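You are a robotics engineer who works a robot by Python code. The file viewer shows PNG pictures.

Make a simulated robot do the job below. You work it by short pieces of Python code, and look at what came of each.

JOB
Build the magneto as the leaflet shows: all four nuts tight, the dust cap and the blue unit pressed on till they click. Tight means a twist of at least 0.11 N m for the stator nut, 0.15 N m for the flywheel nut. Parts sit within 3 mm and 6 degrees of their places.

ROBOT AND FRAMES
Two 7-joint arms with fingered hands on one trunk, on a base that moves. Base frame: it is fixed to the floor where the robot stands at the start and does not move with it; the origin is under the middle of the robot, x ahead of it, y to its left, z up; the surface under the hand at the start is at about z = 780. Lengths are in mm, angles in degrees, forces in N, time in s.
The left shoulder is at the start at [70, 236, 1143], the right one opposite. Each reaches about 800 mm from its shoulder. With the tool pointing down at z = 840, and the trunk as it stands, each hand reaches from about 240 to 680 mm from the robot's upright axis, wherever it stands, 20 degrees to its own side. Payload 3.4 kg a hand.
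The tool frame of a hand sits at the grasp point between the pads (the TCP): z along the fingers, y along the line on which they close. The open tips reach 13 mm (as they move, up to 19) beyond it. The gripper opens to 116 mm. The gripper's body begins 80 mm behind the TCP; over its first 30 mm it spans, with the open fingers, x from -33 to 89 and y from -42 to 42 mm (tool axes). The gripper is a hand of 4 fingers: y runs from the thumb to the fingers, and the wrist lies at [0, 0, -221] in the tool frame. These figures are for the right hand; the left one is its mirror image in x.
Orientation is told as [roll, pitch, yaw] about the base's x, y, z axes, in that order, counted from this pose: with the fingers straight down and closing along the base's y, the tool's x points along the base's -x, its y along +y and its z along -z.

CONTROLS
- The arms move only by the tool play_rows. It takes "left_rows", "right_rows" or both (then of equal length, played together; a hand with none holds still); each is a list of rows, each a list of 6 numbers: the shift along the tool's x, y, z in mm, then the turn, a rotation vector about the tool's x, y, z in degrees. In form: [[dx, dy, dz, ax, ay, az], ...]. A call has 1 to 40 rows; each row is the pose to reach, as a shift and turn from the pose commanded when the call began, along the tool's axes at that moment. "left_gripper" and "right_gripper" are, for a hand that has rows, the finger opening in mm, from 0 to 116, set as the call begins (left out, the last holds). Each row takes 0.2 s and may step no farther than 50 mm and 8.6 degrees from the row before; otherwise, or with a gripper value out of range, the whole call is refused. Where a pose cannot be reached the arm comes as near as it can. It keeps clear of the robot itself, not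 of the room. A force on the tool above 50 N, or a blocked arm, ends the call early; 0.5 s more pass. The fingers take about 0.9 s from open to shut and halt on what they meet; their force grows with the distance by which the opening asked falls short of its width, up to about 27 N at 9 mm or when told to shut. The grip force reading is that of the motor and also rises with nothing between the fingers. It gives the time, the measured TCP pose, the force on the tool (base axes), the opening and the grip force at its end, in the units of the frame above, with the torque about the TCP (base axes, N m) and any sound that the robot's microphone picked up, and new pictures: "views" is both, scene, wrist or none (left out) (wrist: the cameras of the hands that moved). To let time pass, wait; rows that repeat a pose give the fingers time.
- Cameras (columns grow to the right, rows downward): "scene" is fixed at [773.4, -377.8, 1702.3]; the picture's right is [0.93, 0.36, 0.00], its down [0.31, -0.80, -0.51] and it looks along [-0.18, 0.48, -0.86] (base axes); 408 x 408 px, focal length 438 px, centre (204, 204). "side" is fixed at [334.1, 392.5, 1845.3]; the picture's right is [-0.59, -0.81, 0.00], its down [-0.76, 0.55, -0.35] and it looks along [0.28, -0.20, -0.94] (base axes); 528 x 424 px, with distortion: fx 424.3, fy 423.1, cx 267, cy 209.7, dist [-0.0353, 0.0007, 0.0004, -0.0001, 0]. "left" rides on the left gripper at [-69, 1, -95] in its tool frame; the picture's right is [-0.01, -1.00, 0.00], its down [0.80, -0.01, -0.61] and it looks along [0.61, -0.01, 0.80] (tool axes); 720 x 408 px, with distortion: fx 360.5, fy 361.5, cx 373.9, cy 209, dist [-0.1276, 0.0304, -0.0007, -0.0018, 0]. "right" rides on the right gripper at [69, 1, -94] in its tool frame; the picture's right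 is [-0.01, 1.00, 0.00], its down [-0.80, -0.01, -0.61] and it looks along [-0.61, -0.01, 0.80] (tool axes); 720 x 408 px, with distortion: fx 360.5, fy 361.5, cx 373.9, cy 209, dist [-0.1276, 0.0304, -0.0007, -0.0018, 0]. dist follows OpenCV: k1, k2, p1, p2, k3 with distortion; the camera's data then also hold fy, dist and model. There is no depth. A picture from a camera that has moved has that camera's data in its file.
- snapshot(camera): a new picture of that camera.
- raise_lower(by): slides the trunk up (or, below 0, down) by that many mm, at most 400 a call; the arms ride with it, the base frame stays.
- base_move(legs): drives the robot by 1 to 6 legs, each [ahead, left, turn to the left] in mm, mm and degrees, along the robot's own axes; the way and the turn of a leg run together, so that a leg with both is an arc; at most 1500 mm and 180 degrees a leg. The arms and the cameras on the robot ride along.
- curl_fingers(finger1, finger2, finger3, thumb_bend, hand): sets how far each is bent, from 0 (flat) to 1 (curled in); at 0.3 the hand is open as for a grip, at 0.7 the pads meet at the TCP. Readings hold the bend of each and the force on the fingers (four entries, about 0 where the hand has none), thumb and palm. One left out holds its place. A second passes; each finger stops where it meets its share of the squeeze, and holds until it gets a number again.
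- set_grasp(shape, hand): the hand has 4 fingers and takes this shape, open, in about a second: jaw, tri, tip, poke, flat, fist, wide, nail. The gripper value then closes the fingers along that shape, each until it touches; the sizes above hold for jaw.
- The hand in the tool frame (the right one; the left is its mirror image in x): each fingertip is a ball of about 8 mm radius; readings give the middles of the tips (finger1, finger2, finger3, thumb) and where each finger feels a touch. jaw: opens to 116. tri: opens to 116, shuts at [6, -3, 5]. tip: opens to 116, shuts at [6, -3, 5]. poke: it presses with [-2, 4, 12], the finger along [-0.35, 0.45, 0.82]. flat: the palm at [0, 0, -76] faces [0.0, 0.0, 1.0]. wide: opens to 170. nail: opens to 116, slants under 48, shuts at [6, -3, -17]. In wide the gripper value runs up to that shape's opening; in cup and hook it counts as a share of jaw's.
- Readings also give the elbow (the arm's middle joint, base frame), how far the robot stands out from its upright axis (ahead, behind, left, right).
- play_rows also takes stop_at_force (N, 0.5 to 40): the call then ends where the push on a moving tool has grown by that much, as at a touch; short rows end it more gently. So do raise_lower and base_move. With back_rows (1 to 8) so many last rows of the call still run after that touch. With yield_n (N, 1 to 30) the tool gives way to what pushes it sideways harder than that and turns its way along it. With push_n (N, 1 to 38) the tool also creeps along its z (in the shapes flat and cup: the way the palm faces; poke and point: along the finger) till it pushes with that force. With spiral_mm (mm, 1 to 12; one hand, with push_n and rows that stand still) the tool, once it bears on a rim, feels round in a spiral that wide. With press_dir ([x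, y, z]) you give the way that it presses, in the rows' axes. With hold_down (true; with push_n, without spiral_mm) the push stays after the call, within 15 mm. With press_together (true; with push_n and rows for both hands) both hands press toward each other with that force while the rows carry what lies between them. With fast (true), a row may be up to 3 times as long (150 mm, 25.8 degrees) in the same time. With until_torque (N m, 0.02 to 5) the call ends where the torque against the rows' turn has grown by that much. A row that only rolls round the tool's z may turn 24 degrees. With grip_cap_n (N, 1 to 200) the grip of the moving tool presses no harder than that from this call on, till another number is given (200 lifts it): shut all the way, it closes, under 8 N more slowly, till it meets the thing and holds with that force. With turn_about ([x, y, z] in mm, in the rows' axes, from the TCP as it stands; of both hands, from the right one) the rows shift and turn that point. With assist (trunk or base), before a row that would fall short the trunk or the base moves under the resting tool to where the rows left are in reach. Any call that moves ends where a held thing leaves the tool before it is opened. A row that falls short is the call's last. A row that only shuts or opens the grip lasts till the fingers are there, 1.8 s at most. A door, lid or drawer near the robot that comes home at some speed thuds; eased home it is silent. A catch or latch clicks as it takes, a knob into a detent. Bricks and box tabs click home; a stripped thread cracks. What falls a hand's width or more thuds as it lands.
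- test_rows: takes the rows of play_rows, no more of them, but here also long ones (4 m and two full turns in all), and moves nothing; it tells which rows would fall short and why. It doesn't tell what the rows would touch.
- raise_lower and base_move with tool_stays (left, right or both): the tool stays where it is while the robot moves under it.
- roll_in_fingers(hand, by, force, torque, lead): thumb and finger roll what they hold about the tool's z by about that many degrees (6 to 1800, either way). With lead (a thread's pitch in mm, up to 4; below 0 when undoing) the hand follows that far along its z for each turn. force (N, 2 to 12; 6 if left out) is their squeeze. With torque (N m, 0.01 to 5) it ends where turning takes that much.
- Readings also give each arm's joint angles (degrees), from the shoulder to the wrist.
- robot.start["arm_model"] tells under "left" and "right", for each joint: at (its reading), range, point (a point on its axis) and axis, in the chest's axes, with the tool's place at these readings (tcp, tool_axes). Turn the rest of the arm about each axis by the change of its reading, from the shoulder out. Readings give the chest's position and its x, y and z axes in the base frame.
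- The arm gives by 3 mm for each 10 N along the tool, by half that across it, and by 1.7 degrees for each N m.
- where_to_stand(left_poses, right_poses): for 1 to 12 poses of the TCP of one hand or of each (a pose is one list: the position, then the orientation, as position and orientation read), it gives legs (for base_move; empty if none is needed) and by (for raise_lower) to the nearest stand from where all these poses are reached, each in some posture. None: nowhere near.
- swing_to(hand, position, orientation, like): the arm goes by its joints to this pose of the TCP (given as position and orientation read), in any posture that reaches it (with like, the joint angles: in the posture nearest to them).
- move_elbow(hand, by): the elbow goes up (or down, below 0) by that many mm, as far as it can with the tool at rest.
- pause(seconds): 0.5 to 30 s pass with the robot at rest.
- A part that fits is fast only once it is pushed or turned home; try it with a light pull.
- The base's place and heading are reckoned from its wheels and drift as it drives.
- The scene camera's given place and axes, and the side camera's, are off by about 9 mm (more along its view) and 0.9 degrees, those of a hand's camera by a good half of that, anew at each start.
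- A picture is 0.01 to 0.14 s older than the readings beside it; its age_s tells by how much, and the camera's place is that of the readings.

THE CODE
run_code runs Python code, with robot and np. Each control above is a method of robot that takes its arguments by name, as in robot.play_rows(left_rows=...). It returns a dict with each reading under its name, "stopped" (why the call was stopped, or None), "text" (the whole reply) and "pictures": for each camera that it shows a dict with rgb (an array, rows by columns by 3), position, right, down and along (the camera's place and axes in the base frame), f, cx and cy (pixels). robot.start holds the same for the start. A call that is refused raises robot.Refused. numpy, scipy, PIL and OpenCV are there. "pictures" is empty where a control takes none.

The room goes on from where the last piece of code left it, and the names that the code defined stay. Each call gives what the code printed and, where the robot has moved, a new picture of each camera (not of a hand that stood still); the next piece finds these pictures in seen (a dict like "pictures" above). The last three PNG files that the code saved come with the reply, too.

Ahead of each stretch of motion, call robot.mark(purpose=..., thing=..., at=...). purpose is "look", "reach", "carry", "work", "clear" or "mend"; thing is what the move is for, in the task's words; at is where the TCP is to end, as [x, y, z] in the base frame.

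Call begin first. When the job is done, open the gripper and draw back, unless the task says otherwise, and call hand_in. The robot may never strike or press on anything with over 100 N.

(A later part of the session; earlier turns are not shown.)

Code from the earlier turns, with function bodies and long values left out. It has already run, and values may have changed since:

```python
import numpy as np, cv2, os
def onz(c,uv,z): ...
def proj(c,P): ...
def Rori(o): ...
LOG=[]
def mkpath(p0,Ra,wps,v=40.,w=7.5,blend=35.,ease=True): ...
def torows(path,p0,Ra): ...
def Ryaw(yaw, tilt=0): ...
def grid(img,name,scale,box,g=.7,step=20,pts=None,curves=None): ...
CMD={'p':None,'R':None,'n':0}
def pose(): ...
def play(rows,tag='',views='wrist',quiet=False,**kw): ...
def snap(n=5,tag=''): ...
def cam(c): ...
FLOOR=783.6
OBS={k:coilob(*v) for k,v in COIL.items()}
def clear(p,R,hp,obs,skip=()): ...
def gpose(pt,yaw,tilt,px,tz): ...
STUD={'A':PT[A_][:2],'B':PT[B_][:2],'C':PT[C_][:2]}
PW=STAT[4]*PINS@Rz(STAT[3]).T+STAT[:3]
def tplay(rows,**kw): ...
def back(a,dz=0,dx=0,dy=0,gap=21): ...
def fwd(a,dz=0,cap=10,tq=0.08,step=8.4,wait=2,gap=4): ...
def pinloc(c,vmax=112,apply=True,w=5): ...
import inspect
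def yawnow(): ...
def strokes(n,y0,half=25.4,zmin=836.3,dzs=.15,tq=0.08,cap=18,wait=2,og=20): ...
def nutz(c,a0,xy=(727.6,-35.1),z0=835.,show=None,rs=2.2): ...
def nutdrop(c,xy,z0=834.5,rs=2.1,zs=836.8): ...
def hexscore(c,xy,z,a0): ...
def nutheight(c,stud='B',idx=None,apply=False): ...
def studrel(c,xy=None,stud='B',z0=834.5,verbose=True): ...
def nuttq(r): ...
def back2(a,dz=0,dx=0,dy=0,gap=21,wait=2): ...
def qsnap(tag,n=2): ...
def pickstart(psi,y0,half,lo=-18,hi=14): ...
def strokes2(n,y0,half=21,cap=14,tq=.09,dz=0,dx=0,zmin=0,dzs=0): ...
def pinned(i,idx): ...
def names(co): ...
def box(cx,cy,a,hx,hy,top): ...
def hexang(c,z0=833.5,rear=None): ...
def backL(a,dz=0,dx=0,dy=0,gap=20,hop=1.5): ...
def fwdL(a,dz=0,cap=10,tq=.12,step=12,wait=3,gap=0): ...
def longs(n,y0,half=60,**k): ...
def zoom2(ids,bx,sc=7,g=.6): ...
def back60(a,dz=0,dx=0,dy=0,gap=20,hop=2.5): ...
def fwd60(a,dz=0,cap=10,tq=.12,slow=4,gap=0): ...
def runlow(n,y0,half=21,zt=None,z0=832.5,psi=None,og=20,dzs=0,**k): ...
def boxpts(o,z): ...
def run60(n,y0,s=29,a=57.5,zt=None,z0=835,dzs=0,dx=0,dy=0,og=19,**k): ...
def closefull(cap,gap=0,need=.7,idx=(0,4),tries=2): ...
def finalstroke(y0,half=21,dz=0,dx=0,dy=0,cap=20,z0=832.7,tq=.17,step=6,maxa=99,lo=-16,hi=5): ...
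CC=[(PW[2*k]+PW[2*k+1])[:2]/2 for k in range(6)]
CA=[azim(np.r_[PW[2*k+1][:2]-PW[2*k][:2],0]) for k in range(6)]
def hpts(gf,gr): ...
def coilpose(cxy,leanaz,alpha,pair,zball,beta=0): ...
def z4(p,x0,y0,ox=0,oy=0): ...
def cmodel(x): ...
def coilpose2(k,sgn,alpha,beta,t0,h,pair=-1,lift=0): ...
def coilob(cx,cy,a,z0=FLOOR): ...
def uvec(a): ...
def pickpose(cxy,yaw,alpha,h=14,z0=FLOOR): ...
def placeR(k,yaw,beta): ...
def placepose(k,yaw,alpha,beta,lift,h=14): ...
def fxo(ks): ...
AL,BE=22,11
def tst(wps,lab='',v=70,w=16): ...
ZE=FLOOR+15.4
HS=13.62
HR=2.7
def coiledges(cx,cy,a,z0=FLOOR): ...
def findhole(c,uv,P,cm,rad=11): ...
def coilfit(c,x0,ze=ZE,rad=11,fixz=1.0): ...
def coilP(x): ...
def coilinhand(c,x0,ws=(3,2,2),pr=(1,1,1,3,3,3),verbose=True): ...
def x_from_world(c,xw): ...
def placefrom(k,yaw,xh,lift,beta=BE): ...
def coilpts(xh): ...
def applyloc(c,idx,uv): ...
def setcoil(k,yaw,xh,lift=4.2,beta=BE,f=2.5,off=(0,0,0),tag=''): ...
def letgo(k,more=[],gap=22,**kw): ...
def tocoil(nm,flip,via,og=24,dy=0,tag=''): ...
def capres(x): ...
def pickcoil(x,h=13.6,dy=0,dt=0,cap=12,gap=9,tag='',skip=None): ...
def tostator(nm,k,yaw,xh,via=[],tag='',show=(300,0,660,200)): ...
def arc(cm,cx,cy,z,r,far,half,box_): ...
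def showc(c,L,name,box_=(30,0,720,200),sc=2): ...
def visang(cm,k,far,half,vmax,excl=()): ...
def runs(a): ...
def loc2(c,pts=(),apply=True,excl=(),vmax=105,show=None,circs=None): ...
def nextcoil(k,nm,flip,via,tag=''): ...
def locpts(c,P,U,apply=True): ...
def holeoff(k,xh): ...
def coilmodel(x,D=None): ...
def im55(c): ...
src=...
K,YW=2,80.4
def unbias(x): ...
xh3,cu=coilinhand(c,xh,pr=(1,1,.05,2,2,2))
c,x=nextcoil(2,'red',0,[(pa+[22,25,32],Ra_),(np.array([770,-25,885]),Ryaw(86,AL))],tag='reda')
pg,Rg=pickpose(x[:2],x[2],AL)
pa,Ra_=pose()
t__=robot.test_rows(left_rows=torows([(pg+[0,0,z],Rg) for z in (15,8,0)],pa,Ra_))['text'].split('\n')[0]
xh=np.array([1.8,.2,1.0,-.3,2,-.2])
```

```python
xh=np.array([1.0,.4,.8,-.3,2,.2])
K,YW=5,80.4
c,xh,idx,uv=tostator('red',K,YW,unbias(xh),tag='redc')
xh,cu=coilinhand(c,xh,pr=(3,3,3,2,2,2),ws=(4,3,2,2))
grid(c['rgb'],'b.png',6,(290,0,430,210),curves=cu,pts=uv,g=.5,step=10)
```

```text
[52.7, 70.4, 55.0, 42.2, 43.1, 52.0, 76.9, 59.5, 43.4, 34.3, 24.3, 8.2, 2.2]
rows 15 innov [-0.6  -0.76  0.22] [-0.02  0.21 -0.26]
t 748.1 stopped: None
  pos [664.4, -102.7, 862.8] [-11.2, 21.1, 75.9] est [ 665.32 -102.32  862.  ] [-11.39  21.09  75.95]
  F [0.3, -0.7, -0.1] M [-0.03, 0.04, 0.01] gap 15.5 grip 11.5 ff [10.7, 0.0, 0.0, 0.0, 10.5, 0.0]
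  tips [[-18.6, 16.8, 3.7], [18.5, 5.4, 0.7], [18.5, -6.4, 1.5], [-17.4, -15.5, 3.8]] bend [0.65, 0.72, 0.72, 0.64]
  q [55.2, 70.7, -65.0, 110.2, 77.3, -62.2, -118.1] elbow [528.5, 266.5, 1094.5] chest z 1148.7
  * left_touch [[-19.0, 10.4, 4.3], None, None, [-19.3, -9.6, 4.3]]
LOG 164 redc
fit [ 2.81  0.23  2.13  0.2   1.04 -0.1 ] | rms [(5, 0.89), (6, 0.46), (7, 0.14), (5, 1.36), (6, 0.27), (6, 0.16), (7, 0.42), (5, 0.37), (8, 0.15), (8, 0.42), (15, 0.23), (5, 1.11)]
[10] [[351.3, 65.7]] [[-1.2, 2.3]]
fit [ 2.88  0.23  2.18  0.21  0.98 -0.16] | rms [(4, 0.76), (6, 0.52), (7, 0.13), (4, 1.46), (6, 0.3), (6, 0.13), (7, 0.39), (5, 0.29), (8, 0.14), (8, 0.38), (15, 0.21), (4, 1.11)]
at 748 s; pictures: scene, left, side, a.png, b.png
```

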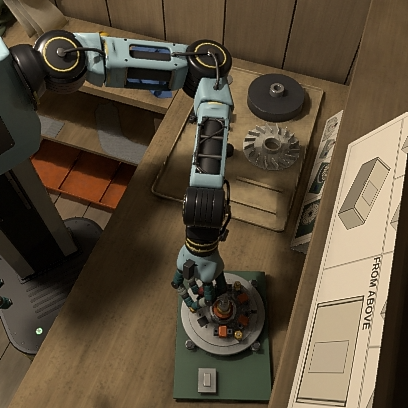

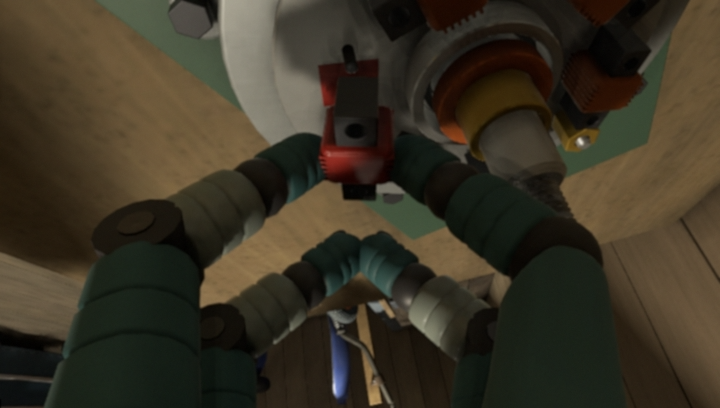

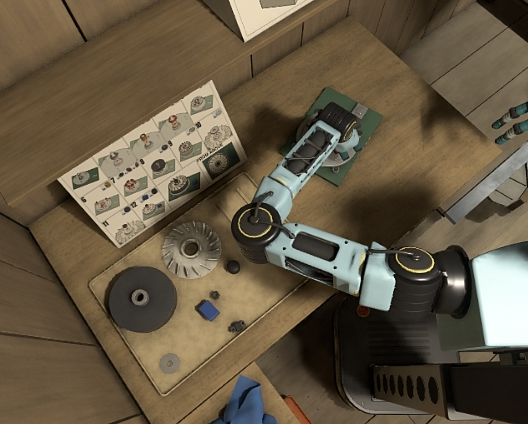

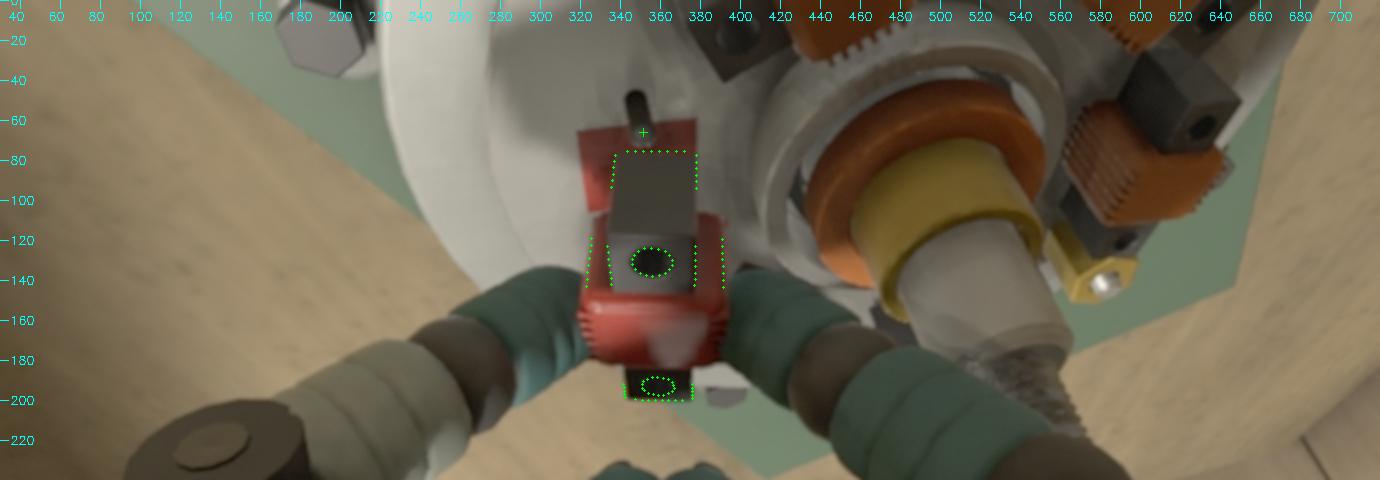

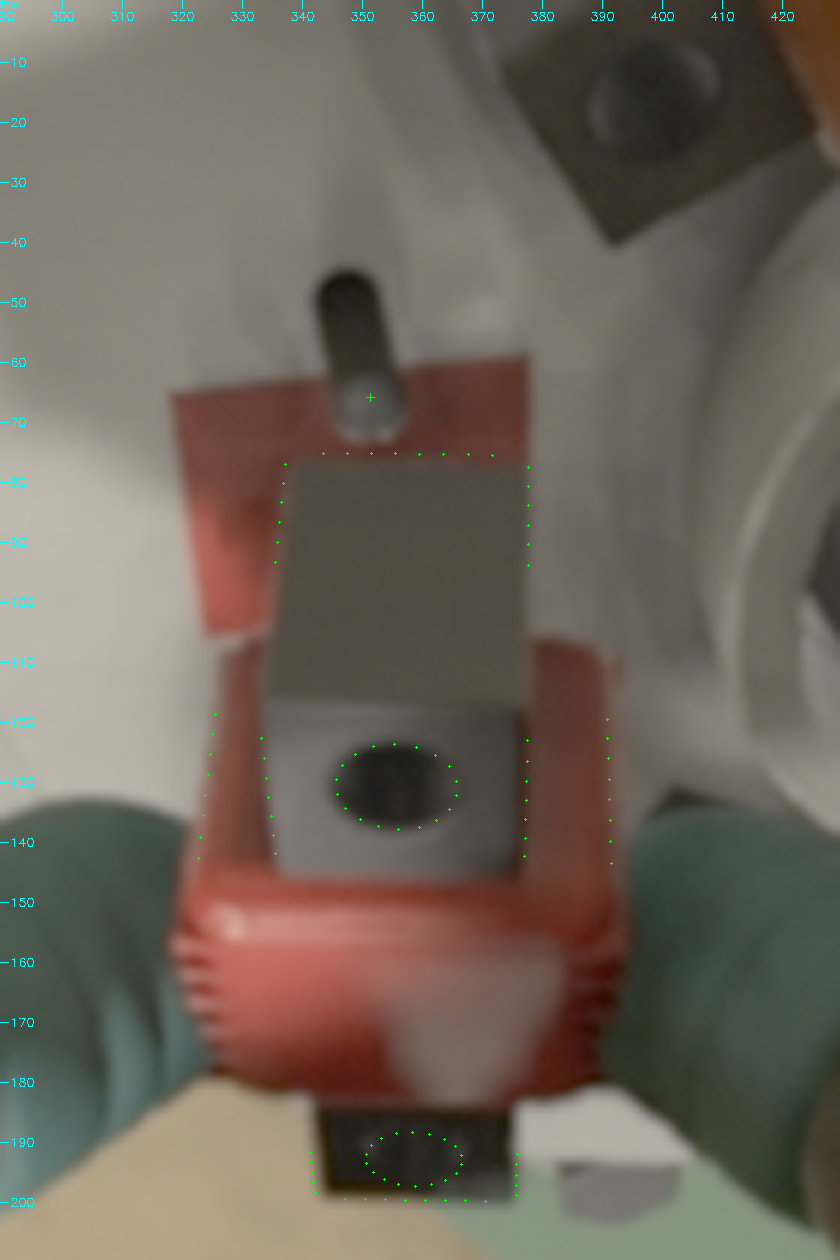

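```python
xh,cu=coilinhand(c,[1.6,.25,1.2,0,1.8,-.1],pr=(3,3,.02,1,.5,2),ws=(3,2,2))
print(proj(cam(c),[*STUD['C'],836.1]))
xx,cu=loc2(c,[(PW[10],(351.3,66.6)),(np.r_[STUD['C'],836.1],(583.3,143.5))],excl=[(370,0,490,45),(555,0,720,160),(160,0,225,45)])
grid(c['rgb'],'a.png',2.5,(160,0,680,180),curves=cu,pts=proj(cam(c),np.r_[PW,[[*STUD['C'],836.1]]]),g=.6); print(pose()[0])
```

```text
fit [ 1.72  0.22  1.21 -0.25  1.49  0.22] | rms [(7, 0.44), (6, 0.87), (7, 0.44), (5, 0.66), (6, 1.05), (6, 0.21), (7, 0.84), (5, 0.56), (8, 0.3), (8, 0.13), (16, 0.19), (4, 0.87)]
[[588.18 143.11]]
fit [-0.06  1.59  0.07 -0.01 -0.99  0.35] | rms [(4, 0.49), (5, 0.65), (11, 0.1), (12, 0.11)]
pts res [[0.9, 1.0], [0.1, 0.0]]
[ 665.26 -100.73  862.07]
at 748 s; pictures: a.png
```

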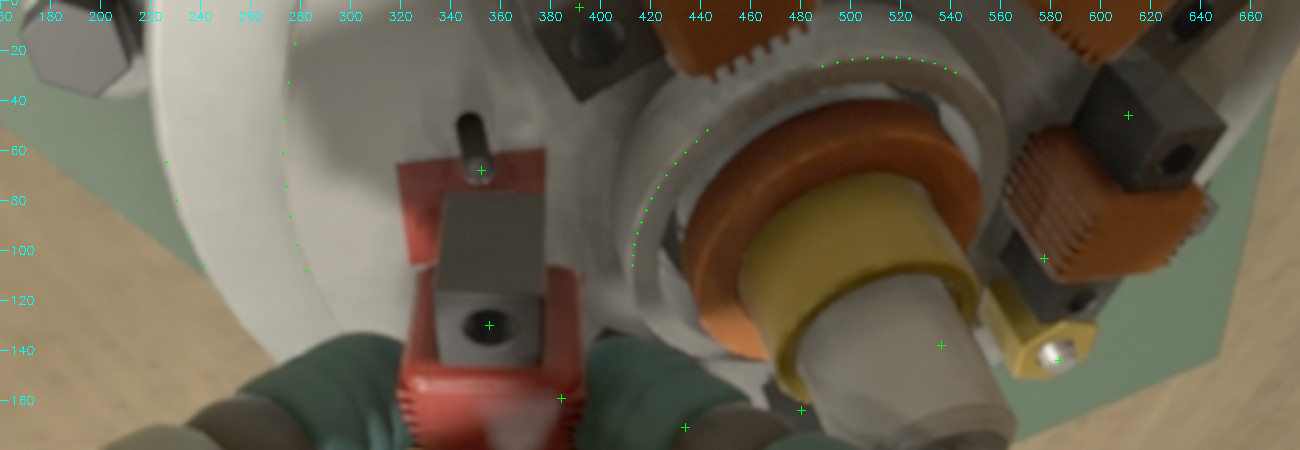

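```python
c['Re']=Rori([-11.3,21.1,75.95]); c['pe']=np.array([665.0,-102.5,862.3])
d_=PW[10]-onz(cam(c),(351.3,66.6),PW[10][2]); c['pe']=c['pe']+d_; print(d_,c['pe']); CMD['p']=c['pe'].copy(); CMD['R']=c['Re'].copy(); CMD['n']=20
r=setcoil(K,YW,unbias(xh),lift=4.4,tag='redd')
c=snap(tag='redd'); xh3,cu=coilinhand(c,xh,pr=(1,1,.05,2,2,2)); print('lift',(pose()[0]+pose()[1]@coilP(xh3)[0])[2]-818.5)
grid(c['rgb'],'a.png',4,(230,20,510,230),pts=proj(cam(c),PW),g=.6)
```

```text
[0.93 1.44 0.  ] [ 665.93 -101.06  862.3 ]
shift [ -0.33  -1.6  -16.28]
rows 7 innov [-0.34 -1.12 -0.17] [ 0.1  -0.08 -0.05]
t 749.8 stopped: None
  pos [664.8, -103.6, 846.4] [-11.6, 21.4, 75.8] est [ 665.57 -102.76  846.01] [-11.58  21.55  75.86]
  F [-0.8, 0.5, -0.7] M [0.0, 0.02, 0.03] gap 15.5 grip 12.5 ff [11.1, 0.0, 0.1, 0.0, 10.1, 0.0]
  tips [[-18.6, 16.8, 3.7], [18.5, 5.4, 0.7], [18.5, -6.4, 1.5], [-17.4, -15.5, 3.8]] bend [0.65, 0.72, 0.72, 0.64]
  q [53.5, 70.1, -65.8, 109.2, 75.8, -59.6, -118.3] elbow [529.2, 265.6, 1088.3] chest z 1148.7
  * left_touch [[-18.6, 10.9, 3.7], None, None, [-18.6, -10.0, 3.6]]
LOG 165 redd
fit [ 1.58  0.39  1.22 -0.25  1.26  0.13] | rms [(6, 0.16), (5, 0.36), (7, 0.26), (5, 0.41), (6, 1.17), (4, 0.16), (7, 1.01), (5, 0.07), (4, 0.09), (8, 0.04), (16, 0.21), (11, 0.56)]
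lift 4.370313044041495
at 750 s; pictures: scene, left, side, a.png
```

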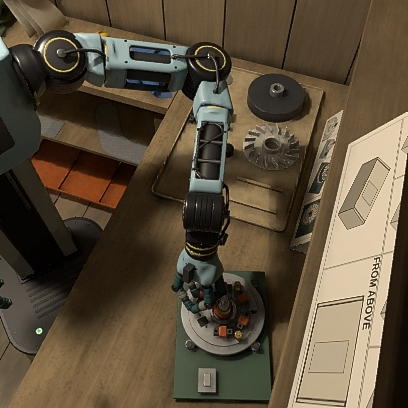

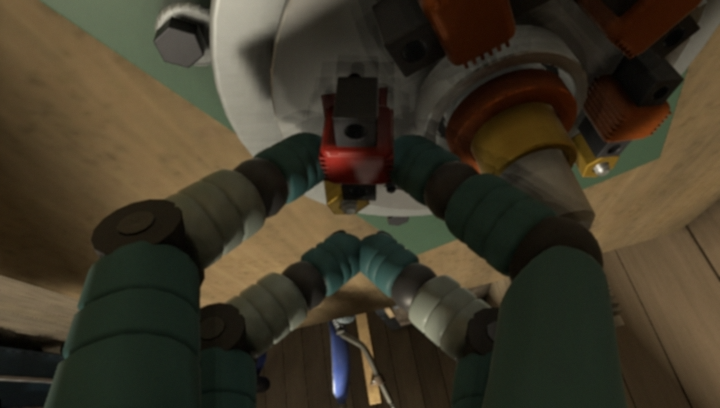

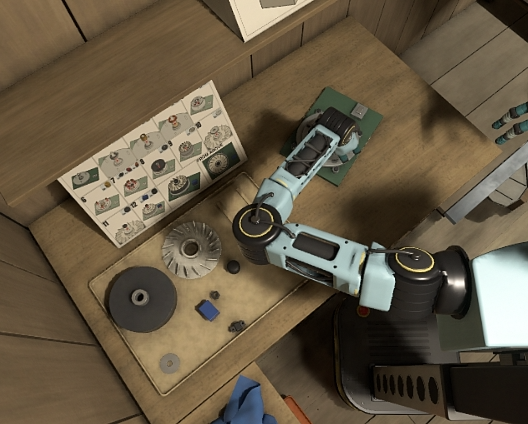

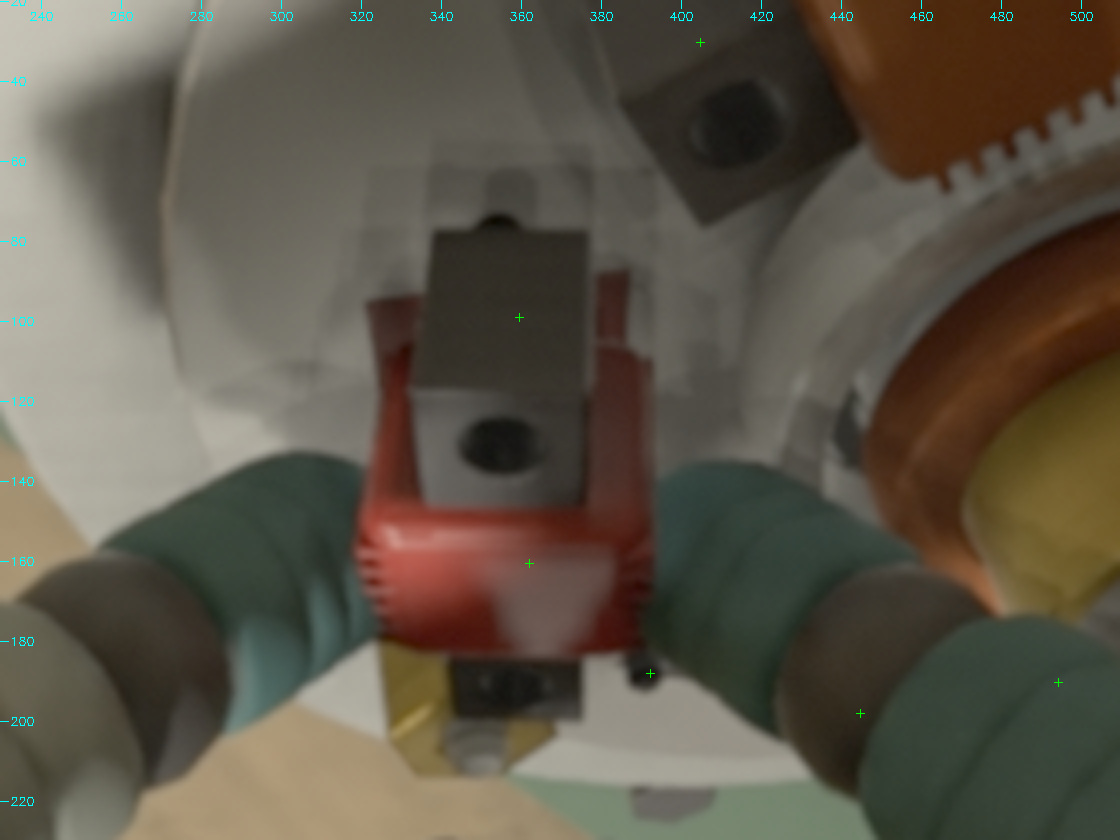

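```python
o=OBS['black'][0]; OBS['n5']=coilob(*CC[5],CA[5],818.5)
gp=gpose([o[1],o[2],FLOOR+11.8],o[3]+90,0,-18.9,4.5); hv=(gp[0]+[0,0,25],gp[1]); pa,Ra_=pose()
print(clear(*gp,hpts([46,33],[46,20]),OBS,skip=('black',)))
wps=[(pa+[-38,30,40],Ra_),(hv[0]+[12,-45,20],hv[1]),hv]
robot.mark(purpose='reach',thing='black coil',at=[round(float(v)) for v in gp[0]])
r=letgo(5,wps,v=42,w=8.3,blend=30,tag='blka')
c=snap(tag='blka'); x,cu=coilfit(c,list(o[1:4]))
grid(c['rgb'],'a.png',4,(200,10,520,210),curves=cu,g=.55)
```

```text
(1.1, 'rim')
[-1.6, -1.1, 0.8, 1.9, 5.0, 17.4, 42.2, 55.4, 67.8, 81.4, 79.1, 58.8, 53.1, 55.5, 61.5, 66.1, 58.1, 48.5, 44.1, 23.9, 12.4, 11.2]
rows 22 innov [-2.34 -2.38 -0.19] [-0.09 -0.01 -0.03]
t 755.0 stopped: None
  pos [466.2, 394.7, 824.2] [0.2, 0.0, 176.9] est [467.89 396.25 824.82] [  0.03   0.01 176.86]
  F [0.2, 0.6, 0.0] M [0.02, -0.03, 0.01] gap 21.7 grip 0.0 ff [0.0, 0.0, 0.0, 0.0, 0.0, 0.0]
  tips [[-18.3, 18.7, 5.2], [19.3, 19.2, 4.3], [19.0, -19.4, 4.2], [-17.8, -19.2, 5.3]] bend [0.62, 0.63, 0.63, 0.63]
  q [46.5, 145.5, -107.4, 122.0, 106.3, -36.7, -94.3] elbow [275.1, 361.4, 1284.8] chest z 1146.6
LOG 166 blka
holes [([402.6087317153952, 134.99124994980298], 0.34), ([325.2537944677853, 135.92432543001348], 1.21)]
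coil [452.54 397.53  88.49 798.7 ] [ 0.4  0.  -0.4  0.  -0.3]
at 755 s; pictures: scene, left, side, a.png
```

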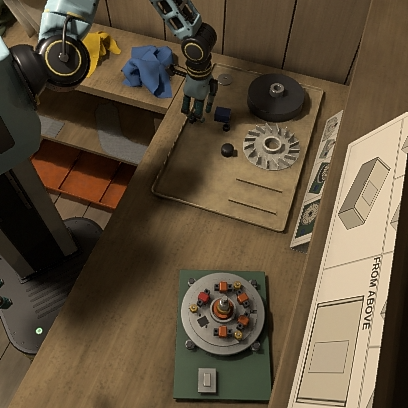

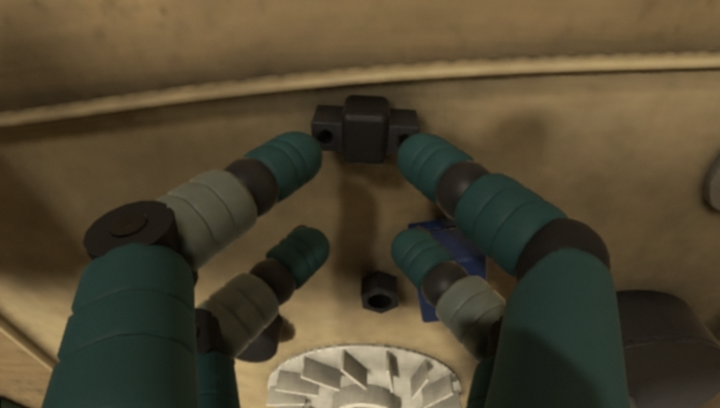

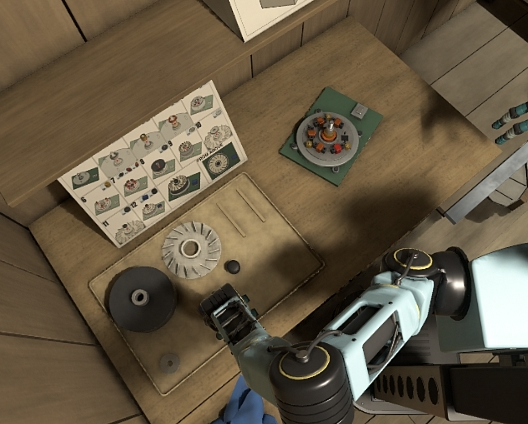

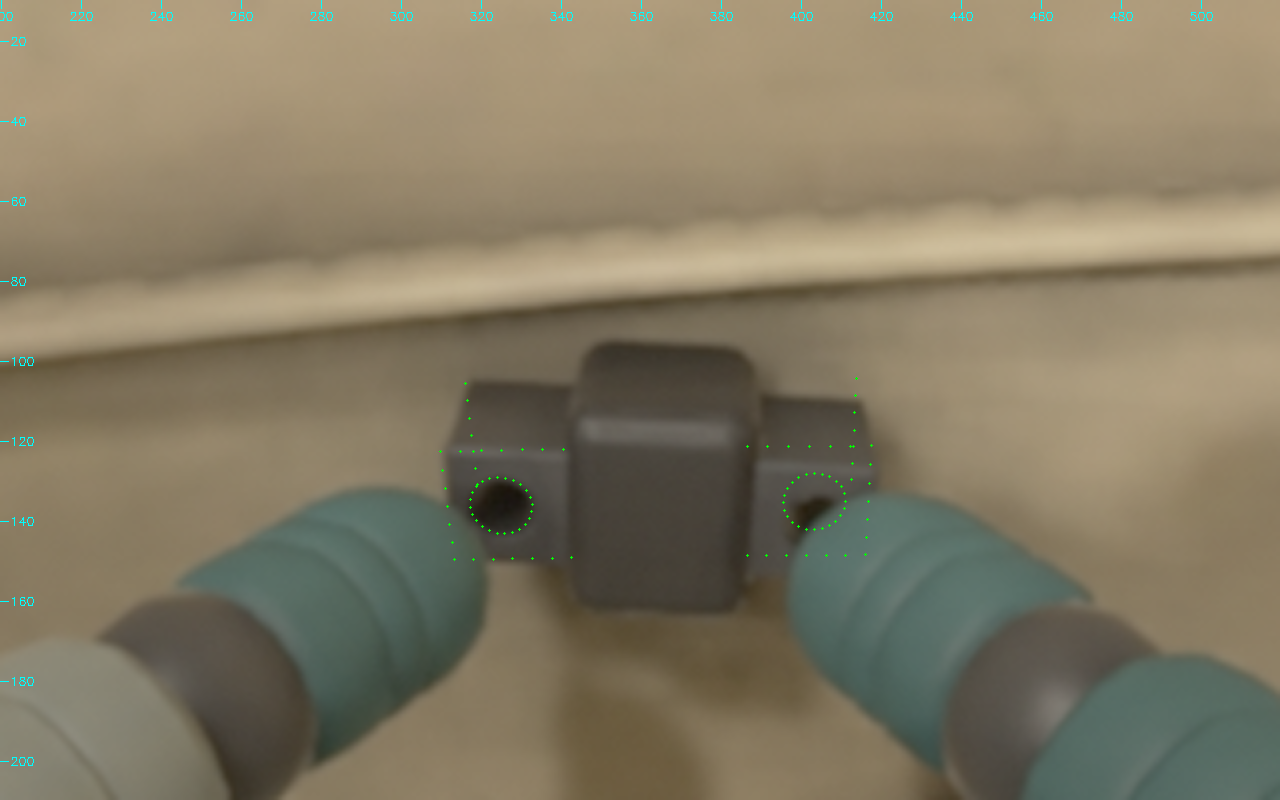

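```python
import inspect
c=LOG[166]; grid(c['rgb'],'a.png',2,(0,0,720,408),g=.55,step=40)
print({k:v for k,v in OBS.items()})
```

```text
{'black': [('b', np.float64(449.9510955188058), np.float64(398.23763857061454), np.float64(86.87134138425384), 18.5, 5.3, 799.1), ('b', np.float64(449.9510955188058), np.float64(398.23763857061454), np.float64(86.87134138425384), 7.8, 9.3, 801.2)], 'bnut': [('c', 545.3, 399.4, 10.5, 796.5)], 'blue': [('b', 524.8, 430.2, 8.5, 20.5, 15.5, 812)], 'cap': [('c', np.float64(576.1747113138371), np.float64(323.48435113396073), np.float64(16.89828909736968), np.float64(801.9400429588011))], 'wash': [('c', 478.2, 576.1, 24.5, 786.6)], 'fly': [('c', 639.3, 546.4, 82, 822), ('c', 639.3, 546.4, 18, 837)], 'fan': [('c', 681.7, 381.6, 76, 804)], 'rim': [('b', 436, 378, 93.3, 252, 2.5, 794), ('b', 590, 634.5, 3.3, 170, 2.5, 794), ('b', 617, 141.5, 3.3, 170, 2.5, 794)], 'green': [('b', 729.3, -124.7, 20.3, 94, 131, 792.5)], 'plate': [('c', np.float64(717.3), np.float64(-93.85), 86.5, 812.5), ('c', np.float64(717.3), np.float64(-93.85), 70.3, 818.5), ('c', np.float64(717.3), np.float64(-93.85), 26.7, 830.4), ('c', np.float64(717.3), np.float64(-93.85), 20, 833.6), ('c', np.float64(717.3), np.float64(-93.85), 13.3, 848), ('c', np.float64(717.3), np.float64(-93.85), 10.2, 870), ('c', np.float64(717.3), np.float64(-93.85), 5.5, 895.5)], 'battens': [('b', np.float64(690.2133222601045), np.float64(190.5077342506673), np.float64(182.79534943032496), np.float64(60.092533536214816), 5.5, 789.8), ('b', np.float64(688.9796066713639), np.float64(253.66743156334292), np.float64(181.99223681406704), np.float64(59.8388824578339), 5.5, 789.8)], 'pins': [('c', np.float64(677.7179951407009), np.float64(-120.57647878633426), 1.8, np.float64(827.0704742631357)), ('c', np.float64(698.5030764724441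), np.float64(-137.75156355402194), 1.8, np.float64(827.0704742631357)), ('c', np.float64(720.6462892076752), np.float64(-141.48390195132458), 1.8, np.float64(827.0704742631357)), ('c', np.float64(745.9128895945155), np.float64(-132.071035882153), 1.8, np.float64(827.0704742631357)), ('c', np.float64(760.2167958297152), np.float64(-114.7606203306912), 1.8, np.float64(827.0704742631357)), ('c', np.float64(764.6983148848122), np.float64(-88.17266949383193), 1.8, np.float64(827.0704742631357)), ('c', np.float64(756.859008384781), np.float64(-67.12991554506745), 1.8, np.float64(827.0704742631357)), ('c', np.float64(736.0739270530377), np.float64(-49.95483077737976), 1.8, np.float64(827.0704742631357)), ('c', np.float64(713.9307143178066), np.float64(-46.22249238007711), 1.8, np.float64(827.0704742631357)), ('c', np.float64(688.6641139309663), np.float64(-55.63535844924867), 1.8, np.float64(827.0704742631357)), ('c', np.float64(674.3602076957666), np.float64(-72.94577400071053), 1.8, np.float64(827.0704742631357)), ('c', np.float64(669.8786886406696), np.float64(-99.53372483756974), 1.8, np.float64(827.0704742631357))], 'shaft': [('c', np.float64(717.3), np.float64(-93.85), 26.7, 830.4), ('c', np.float64(717.3), np.float64(-93.85), 19.5, 833.6), ('c', np.float64(717.3), np.float64(-93.85), 13.1, 848.7), ('c', np.float64(717.3), np.float64(-93.85), 10, 869), ('c', np.float64(717.3), np.float64(-93.85), 5, 895)], 'nutB': [('c', np.float64(727.3), np.float64(-34.5), 8, 832.5), ('c', np.float64(727.3), np.float64(-34.5), 3, 836)], 'nutA': [('c', np.float64(661.3430758880185), np.float64(-114.33683148105236), 8, 833.3), ('c', np.float64(661.3430758880185), np.float64(-114.33683148105236), 3, 836.3)], 'nutC': [('c', np.float64(763.928775229006), np.float64(-131.45045585392128), 8,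 833), ('c', np.float64(763.928775229006), np.float64(-131.45045585392128), 3, 836.3)], 'n1': [('b', np.float64(733.2795894010953), np.float64(-136.7774689167388), np.float64(20.432467991508826), 18.5, 5.3, 834.0), ('b', np.float64(733.2795894010953), np.float64(-136.7774689167388), np.float64(20.432467991508826), 7.8, 9.3, 836.1)], 'n4': [('b', np.float64(701.2974141243865), np.float64(-50.928925414662885), np.float64(200.4324679915088), 18.5, 5.3, 834.0), ('b', np.float64(701.2974141243865), np.float64(-50.928925414662885), np.float64(200.4324679915088), 7.8, 9.3, 836.1)], 'n3': [('b', np.float64(746.4664677189094), np.float64(-58.54237316122361), np.float64(140.43246799150876), 18.5, 5.3, 834.0), ('b', np.float64(746.4664677189094), np.float64(-58.54237316122361), np.float64(140.43246799150876), 7.8, 9.3, 836.1)], 'n2': [('b', np.float64(762.4575553572638), np.float64(-101.46664491226156), np.float64(80.43246799150883), 18.5, 5.3, 834.0), ('b', np.float64(762.4575553572638), np.float64(-101.46664491226156), np.float64(80.43246799150883), 7.8, 9.3, 836.1)], 'n5': [('b', np.float64(672.119448168218), np.float64(-86.23974941914014), np.float64(260.4324679915088), 18.5, 5.3, 834.0), ('b', np.float64(672.119448168218), np.float64(-86.23974941914014), np.float64(260.4324679915088), 7.8, 9.3, 836.1)]}
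at 755 s; pictures: a.png
```

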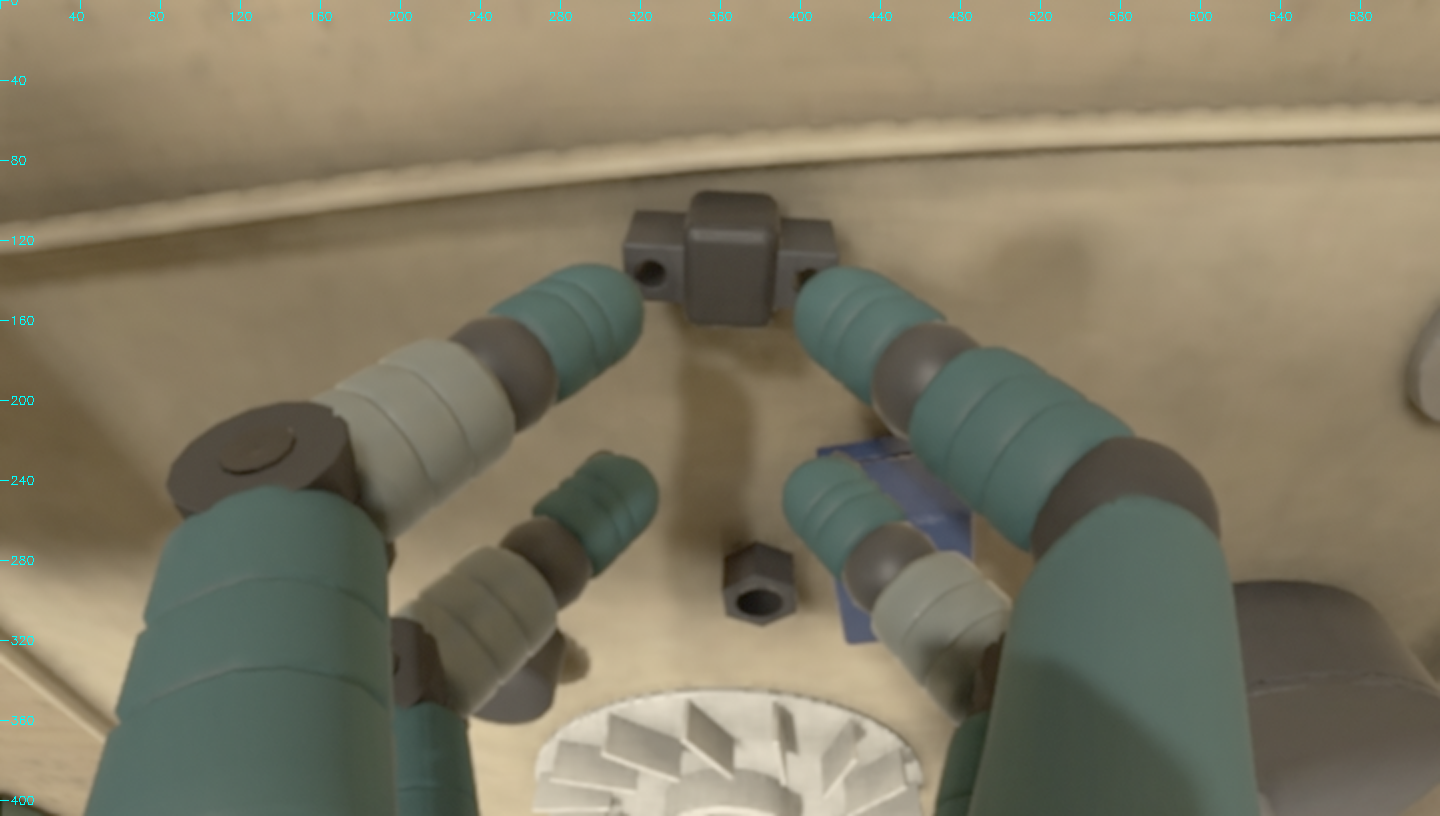

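```python
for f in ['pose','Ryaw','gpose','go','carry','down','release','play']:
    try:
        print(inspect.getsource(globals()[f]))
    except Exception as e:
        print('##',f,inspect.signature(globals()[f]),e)
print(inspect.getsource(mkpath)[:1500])
c=LOG[166]; cm=cam(c); print(ZE,HS,HR)
for uv in [(325.2,135.9),(404,139.5)]: print(onz(cm,uv,ZE))
grid(c['rgb'],'a.png',8,(290,80,450,180),g=.55,step=10)
```

```text
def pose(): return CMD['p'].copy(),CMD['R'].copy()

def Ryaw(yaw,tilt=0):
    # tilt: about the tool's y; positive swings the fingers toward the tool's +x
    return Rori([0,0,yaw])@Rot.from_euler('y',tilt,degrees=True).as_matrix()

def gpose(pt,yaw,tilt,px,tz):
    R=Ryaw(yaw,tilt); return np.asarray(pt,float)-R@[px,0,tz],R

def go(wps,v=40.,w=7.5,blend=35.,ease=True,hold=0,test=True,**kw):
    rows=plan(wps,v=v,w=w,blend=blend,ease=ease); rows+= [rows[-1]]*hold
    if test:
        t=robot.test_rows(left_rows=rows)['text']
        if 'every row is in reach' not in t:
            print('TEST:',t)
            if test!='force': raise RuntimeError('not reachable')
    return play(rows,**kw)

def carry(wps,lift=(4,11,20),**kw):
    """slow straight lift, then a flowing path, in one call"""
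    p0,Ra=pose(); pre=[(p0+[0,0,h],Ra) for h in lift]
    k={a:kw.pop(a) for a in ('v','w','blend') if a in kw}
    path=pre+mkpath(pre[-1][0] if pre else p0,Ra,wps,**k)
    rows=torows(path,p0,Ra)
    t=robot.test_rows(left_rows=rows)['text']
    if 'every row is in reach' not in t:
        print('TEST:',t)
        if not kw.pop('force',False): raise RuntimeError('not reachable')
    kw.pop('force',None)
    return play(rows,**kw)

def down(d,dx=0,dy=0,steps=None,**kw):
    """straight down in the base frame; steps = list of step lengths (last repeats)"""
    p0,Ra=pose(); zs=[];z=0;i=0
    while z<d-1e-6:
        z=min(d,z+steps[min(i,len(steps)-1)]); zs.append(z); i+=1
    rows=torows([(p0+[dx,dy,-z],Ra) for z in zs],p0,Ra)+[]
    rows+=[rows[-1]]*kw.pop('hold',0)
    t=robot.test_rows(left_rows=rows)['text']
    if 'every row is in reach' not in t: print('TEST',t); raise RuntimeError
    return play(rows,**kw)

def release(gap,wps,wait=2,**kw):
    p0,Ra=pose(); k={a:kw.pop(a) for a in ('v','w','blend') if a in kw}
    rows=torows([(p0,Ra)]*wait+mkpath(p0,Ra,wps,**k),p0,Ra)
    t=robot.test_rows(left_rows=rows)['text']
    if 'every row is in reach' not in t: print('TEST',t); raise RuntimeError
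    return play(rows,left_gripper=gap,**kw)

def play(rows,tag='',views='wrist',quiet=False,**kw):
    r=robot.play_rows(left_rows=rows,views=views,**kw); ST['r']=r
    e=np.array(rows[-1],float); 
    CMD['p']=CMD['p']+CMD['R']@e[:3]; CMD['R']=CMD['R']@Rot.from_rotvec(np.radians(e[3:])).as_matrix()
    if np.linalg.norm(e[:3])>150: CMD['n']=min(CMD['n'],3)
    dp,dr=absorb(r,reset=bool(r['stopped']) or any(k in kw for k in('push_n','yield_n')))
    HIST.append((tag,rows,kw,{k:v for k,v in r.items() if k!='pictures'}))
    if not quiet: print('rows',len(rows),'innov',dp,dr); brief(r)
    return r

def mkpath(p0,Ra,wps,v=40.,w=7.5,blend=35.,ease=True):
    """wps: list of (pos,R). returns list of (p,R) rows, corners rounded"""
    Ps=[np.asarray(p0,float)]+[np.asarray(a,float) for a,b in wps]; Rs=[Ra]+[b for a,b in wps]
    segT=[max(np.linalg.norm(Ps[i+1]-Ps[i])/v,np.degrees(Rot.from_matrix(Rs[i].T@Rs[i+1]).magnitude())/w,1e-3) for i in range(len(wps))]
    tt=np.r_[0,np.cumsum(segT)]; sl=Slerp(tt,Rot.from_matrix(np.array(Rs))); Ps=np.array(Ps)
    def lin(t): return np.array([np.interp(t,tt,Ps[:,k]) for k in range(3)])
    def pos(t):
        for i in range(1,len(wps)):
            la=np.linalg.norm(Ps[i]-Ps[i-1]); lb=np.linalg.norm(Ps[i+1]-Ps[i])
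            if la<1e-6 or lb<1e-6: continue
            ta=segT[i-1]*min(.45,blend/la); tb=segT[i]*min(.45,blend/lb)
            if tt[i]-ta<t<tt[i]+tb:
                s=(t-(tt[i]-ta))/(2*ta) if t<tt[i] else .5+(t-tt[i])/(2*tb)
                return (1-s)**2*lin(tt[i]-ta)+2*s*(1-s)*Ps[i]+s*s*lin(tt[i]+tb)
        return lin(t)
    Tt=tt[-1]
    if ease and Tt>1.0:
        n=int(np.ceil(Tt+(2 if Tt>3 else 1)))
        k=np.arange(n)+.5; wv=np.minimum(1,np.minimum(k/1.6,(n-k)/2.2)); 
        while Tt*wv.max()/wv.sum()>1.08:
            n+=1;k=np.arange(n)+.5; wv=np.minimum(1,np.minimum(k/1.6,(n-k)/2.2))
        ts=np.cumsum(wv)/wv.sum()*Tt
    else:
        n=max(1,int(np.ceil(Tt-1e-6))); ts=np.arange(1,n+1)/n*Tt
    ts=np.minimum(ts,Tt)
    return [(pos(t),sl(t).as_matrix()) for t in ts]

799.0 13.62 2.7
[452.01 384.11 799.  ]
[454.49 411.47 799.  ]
at 755 s; pictures: a.png
```

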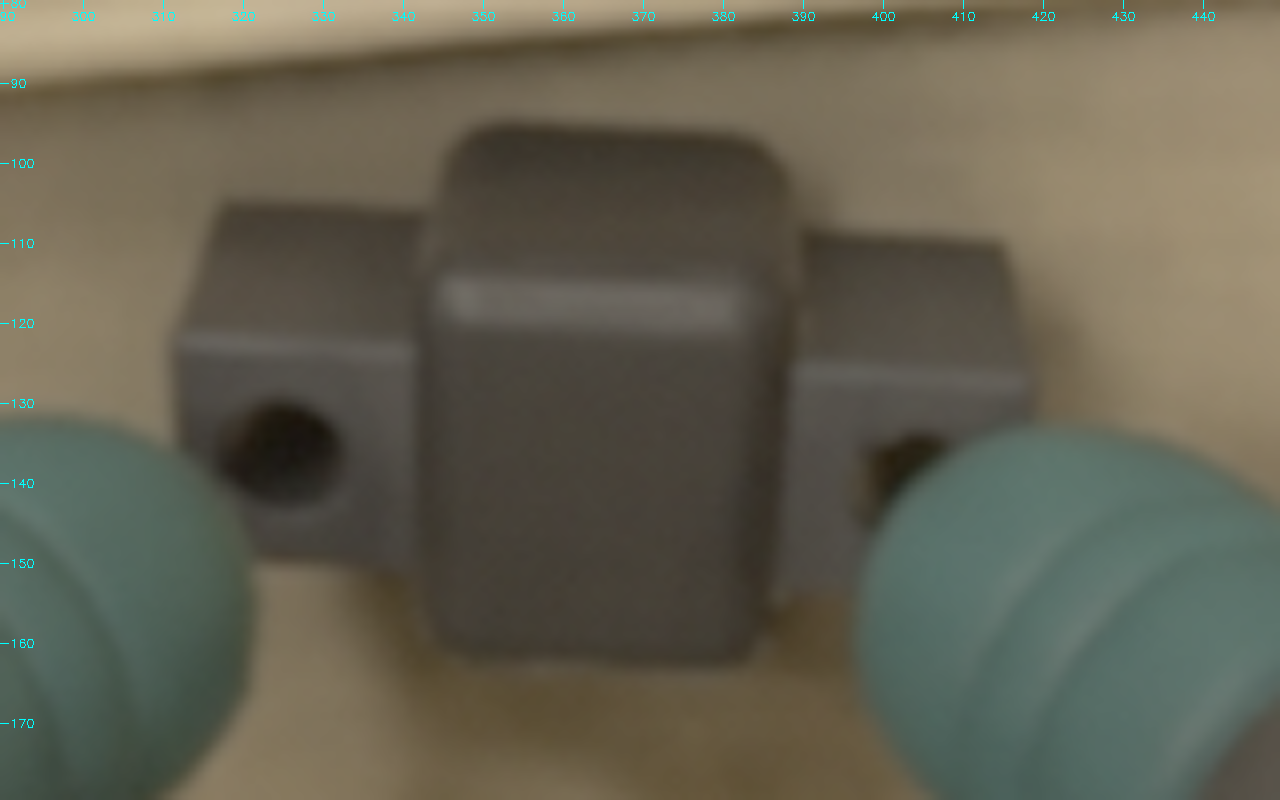

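```python
print([onz(cm,uv,794).round(1) for uv in [(365,79),(300,84.5),(430,75.5)]])
BC=np.array([453.25,397.8]); BA=84.7
OBS['black']=coilob(*BC,BA)
pg,Rg=gpose(np.r_[BC,FLOOR+11.8],BA+90,0,-18.9,4.5); pa,Ra_=pose(); print(pg,pa)
D=pa[2]-pg[2]
path=[(np.r_[pa[:2]+(pg-pa)[:2]*s,pa[2]-z],Rg) for s,z in [(.5,1),(1,3),(1,7),(1,13),(1,19),(1,D-2),(1,D)]]
print([clear(p_,R_,hpts([46],[46]),OBS) for p_,R_ in path])
robot.mark(purpose='reach',thing='black coil',at=[round(float(v)) for v in pg])
r=play(torows(path,pa,Ra_),left_gripper=46,stop_at_force=3,tag='black ears')
c=snap(tag='round black ears'); grid(c['rgb'],'a.png',4,(200,60,520,260),g=.55)
```

```text
[array([434.3, 398.9, 794. ]), array([435.1, 377. , 794. ]), array([433.9, 420.3, 794. ])]
[472.07 396.05 799.9 ] [467.89 396.25 824.82]
[(6.8, 'blue'), (4.1, 'blue'), (2.9, 'blue'), (2.2, 'blue'), (1.4, 'blue'), (0.9, 'blue'), (0.7, 'blue')]
rows 7 innov [ 0.49 -0.76 -0.52] [-0.03  0.03 -0.13]
t 757.2 stopped: None
  pos [472.0, 395.4, 798.9] [0.1, -0.1, 174.6] est [472.21 395.84 799.75] [  0.01  -0.01 174.66]
  F [-0.2, -0.2, -0.4] M [0.02, 0.0, 0.0] gap 45.3 grip 0.1 ff [0.0, 0.1, 0.0, 0.0, 0.1, 0.0]
  tips [[-18.9, 30.8, 4.4], [18.8, 31.1, 4.0], [19.1, -30.4, 4.7], [-18.2, -30.9, 4.7]] bend [0.54, 0.54, 0.54, 0.54]
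  q [47.2, 140.1, -110.3, 119.3, 103.6, -33.6, -93.4] elbow [295.5, 371.5, 1271.3] chest z 1146.6
LOG 167 round black ears
at 757 s; pictures: scene, left, side, a.png
```

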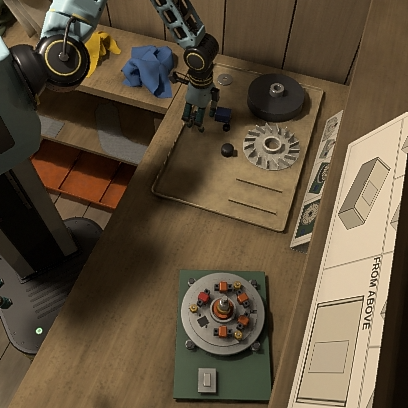

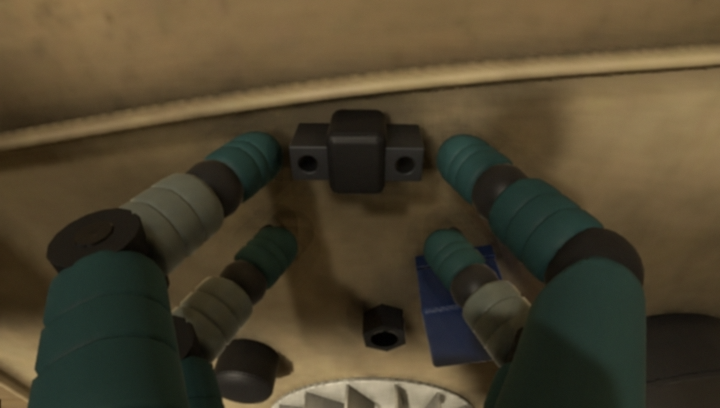

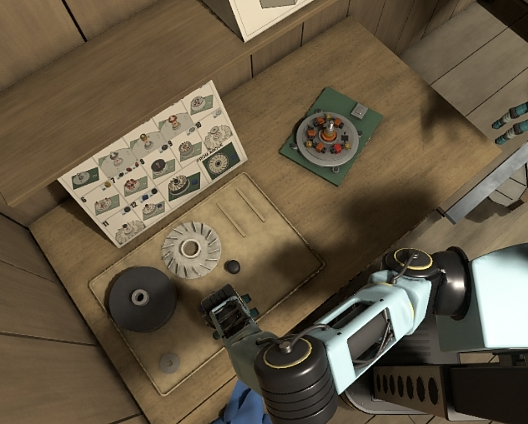

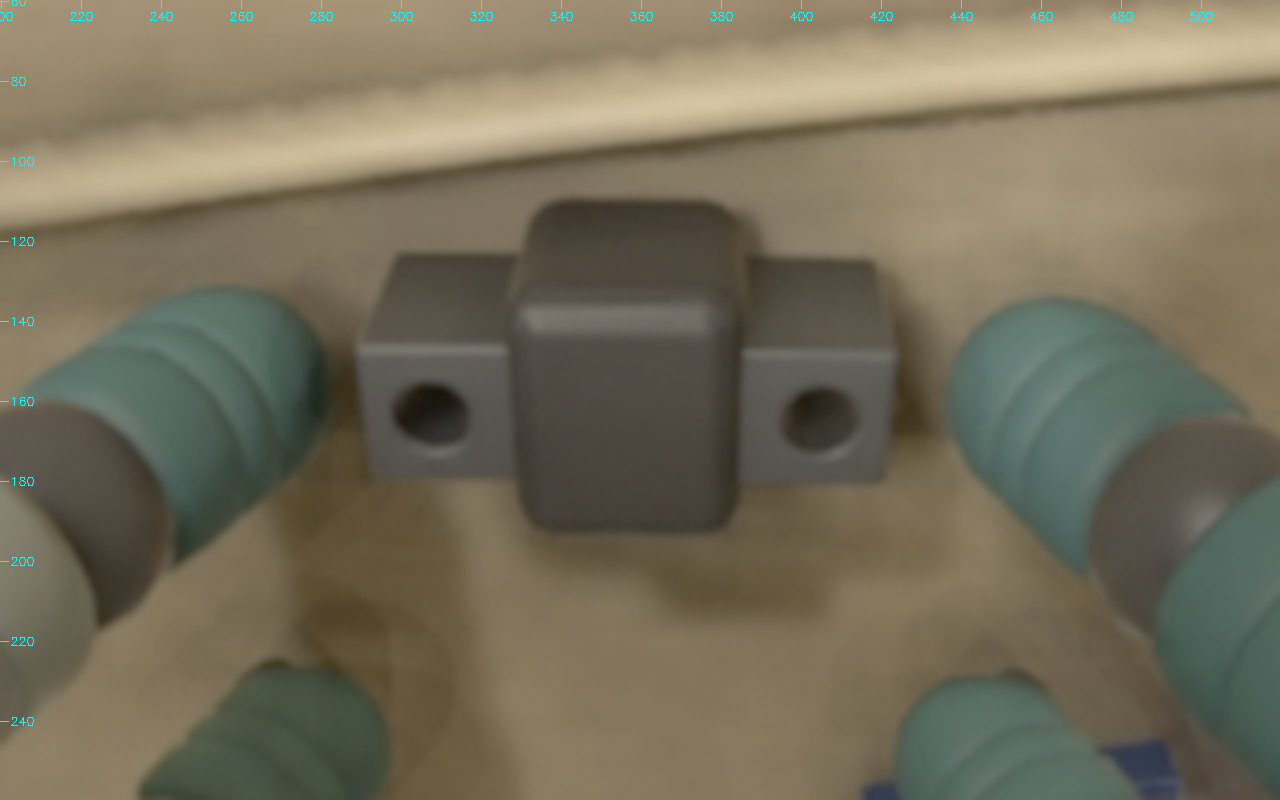

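```python
x,cu=coilfit(c,[*BC,BA]); pa,Ra_=pose(); print('pinch pt',pa+Ra_@[-18.9,.3,4.5])
NEW=np.array([492,328.]); 
w1=gpose(np.r_[458,372,FLOOR+11.8+8],182,0,-18.9,4.5); w2=gpose(np.r_[NEW,FLOOR+11.8+7],215,0,-18.9,4.5)
path=[(pa+[0,0,h],Ra_) for h in (2,6)]+mkpath(pa+[0,0,6],Ra_,[w1,w2],v=20,w=7,blend=15)
cl=[clear(p_,R_,hpts([35],[28,35]),OBS,skip=('black',)) for p_,R_ in path]; print(cl)
print(robot.test_rows(left_rows=torows(path,pa,Ra_))['text'][:200])
robot.mark(purpose='reach',thing='black coil',at=[round(float(v)) for v in pa])
r=play([[0]*6]*2,left_gripper=28,grip_cap_n=10,tag='pinch black ears')
c=snap(tag='black ears held'); grid(c['rgb'],'a.png',4,(200,60,520,260),g=.55)
```

```text
holes [([403.9501749115479, 163.717876875042], 1.18), ([307.4132322997356, 162.50667865406714], 1.6)]
coil [452.79 396.57  84.67 799.32] [-0.3 -0.   0.3 -0.   0.3]
pinch pt [453.36 397.3  795.26]
[(1.7, 'blue'), (2.5, 'blue'), (3.0, 'blue'), (4.7, 'blue'), (7.3, 'blue'), (10.6, 'blue'), (15.0, 'blue'), (20.1, 'cap'), (14.7, 'cap'), (12.9, 'cap')]
every row is in reach
left fingertips at the last pose, as now bent (base frame): [[509.0, 302.0, 801.0], [540.0, 324.0, 802.0], [505.0, 375.0, 801.0], [474.0, 353.0, 801.0]]
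rows 2 innov [ 0.3  -0.6  -0.47] [-0.02  0.02 -0.1 ]
t 758.8 stopped: None
  pos [472.0, 395.3, 798.8] [0.1, -0.1, 174.6] est [472.27 395.71 799.65] [  0.01  -0.01 174.64]
  F [-0.2, 0.3, 0.0] M [0.0, 0.01, 0.0] gap 28.5 grip 3.9 ff [6.0, 0.1, 0.0, 0.1, 6.0, 0.0]
  tips [[-20.1, 24.9, 4.5], [19.5, 12.0, 2.2], [18.8, -12.0, 1.0], [-17.9, -23.5, 5.3]] bend [0.58, 0.68, 0.68, 0.59]
  q [47.2, 140.1, -110.3, 119.3, 103.5, -33.6, -93.4] elbow [295.5, 371.5, 1271.3] chest z 1146.6
  * left_mean force [-0.03, 0.02, -0.03]
  * left_touch [[-19.6, 18.4, 5.3], None, None, [-18.8, -18.7, 5.5]]
  * right_mean force [-0.05, -0.15, 0.23]
LOG 168 black ears held
at 759 s; pictures: scene, left, side, a.png
```

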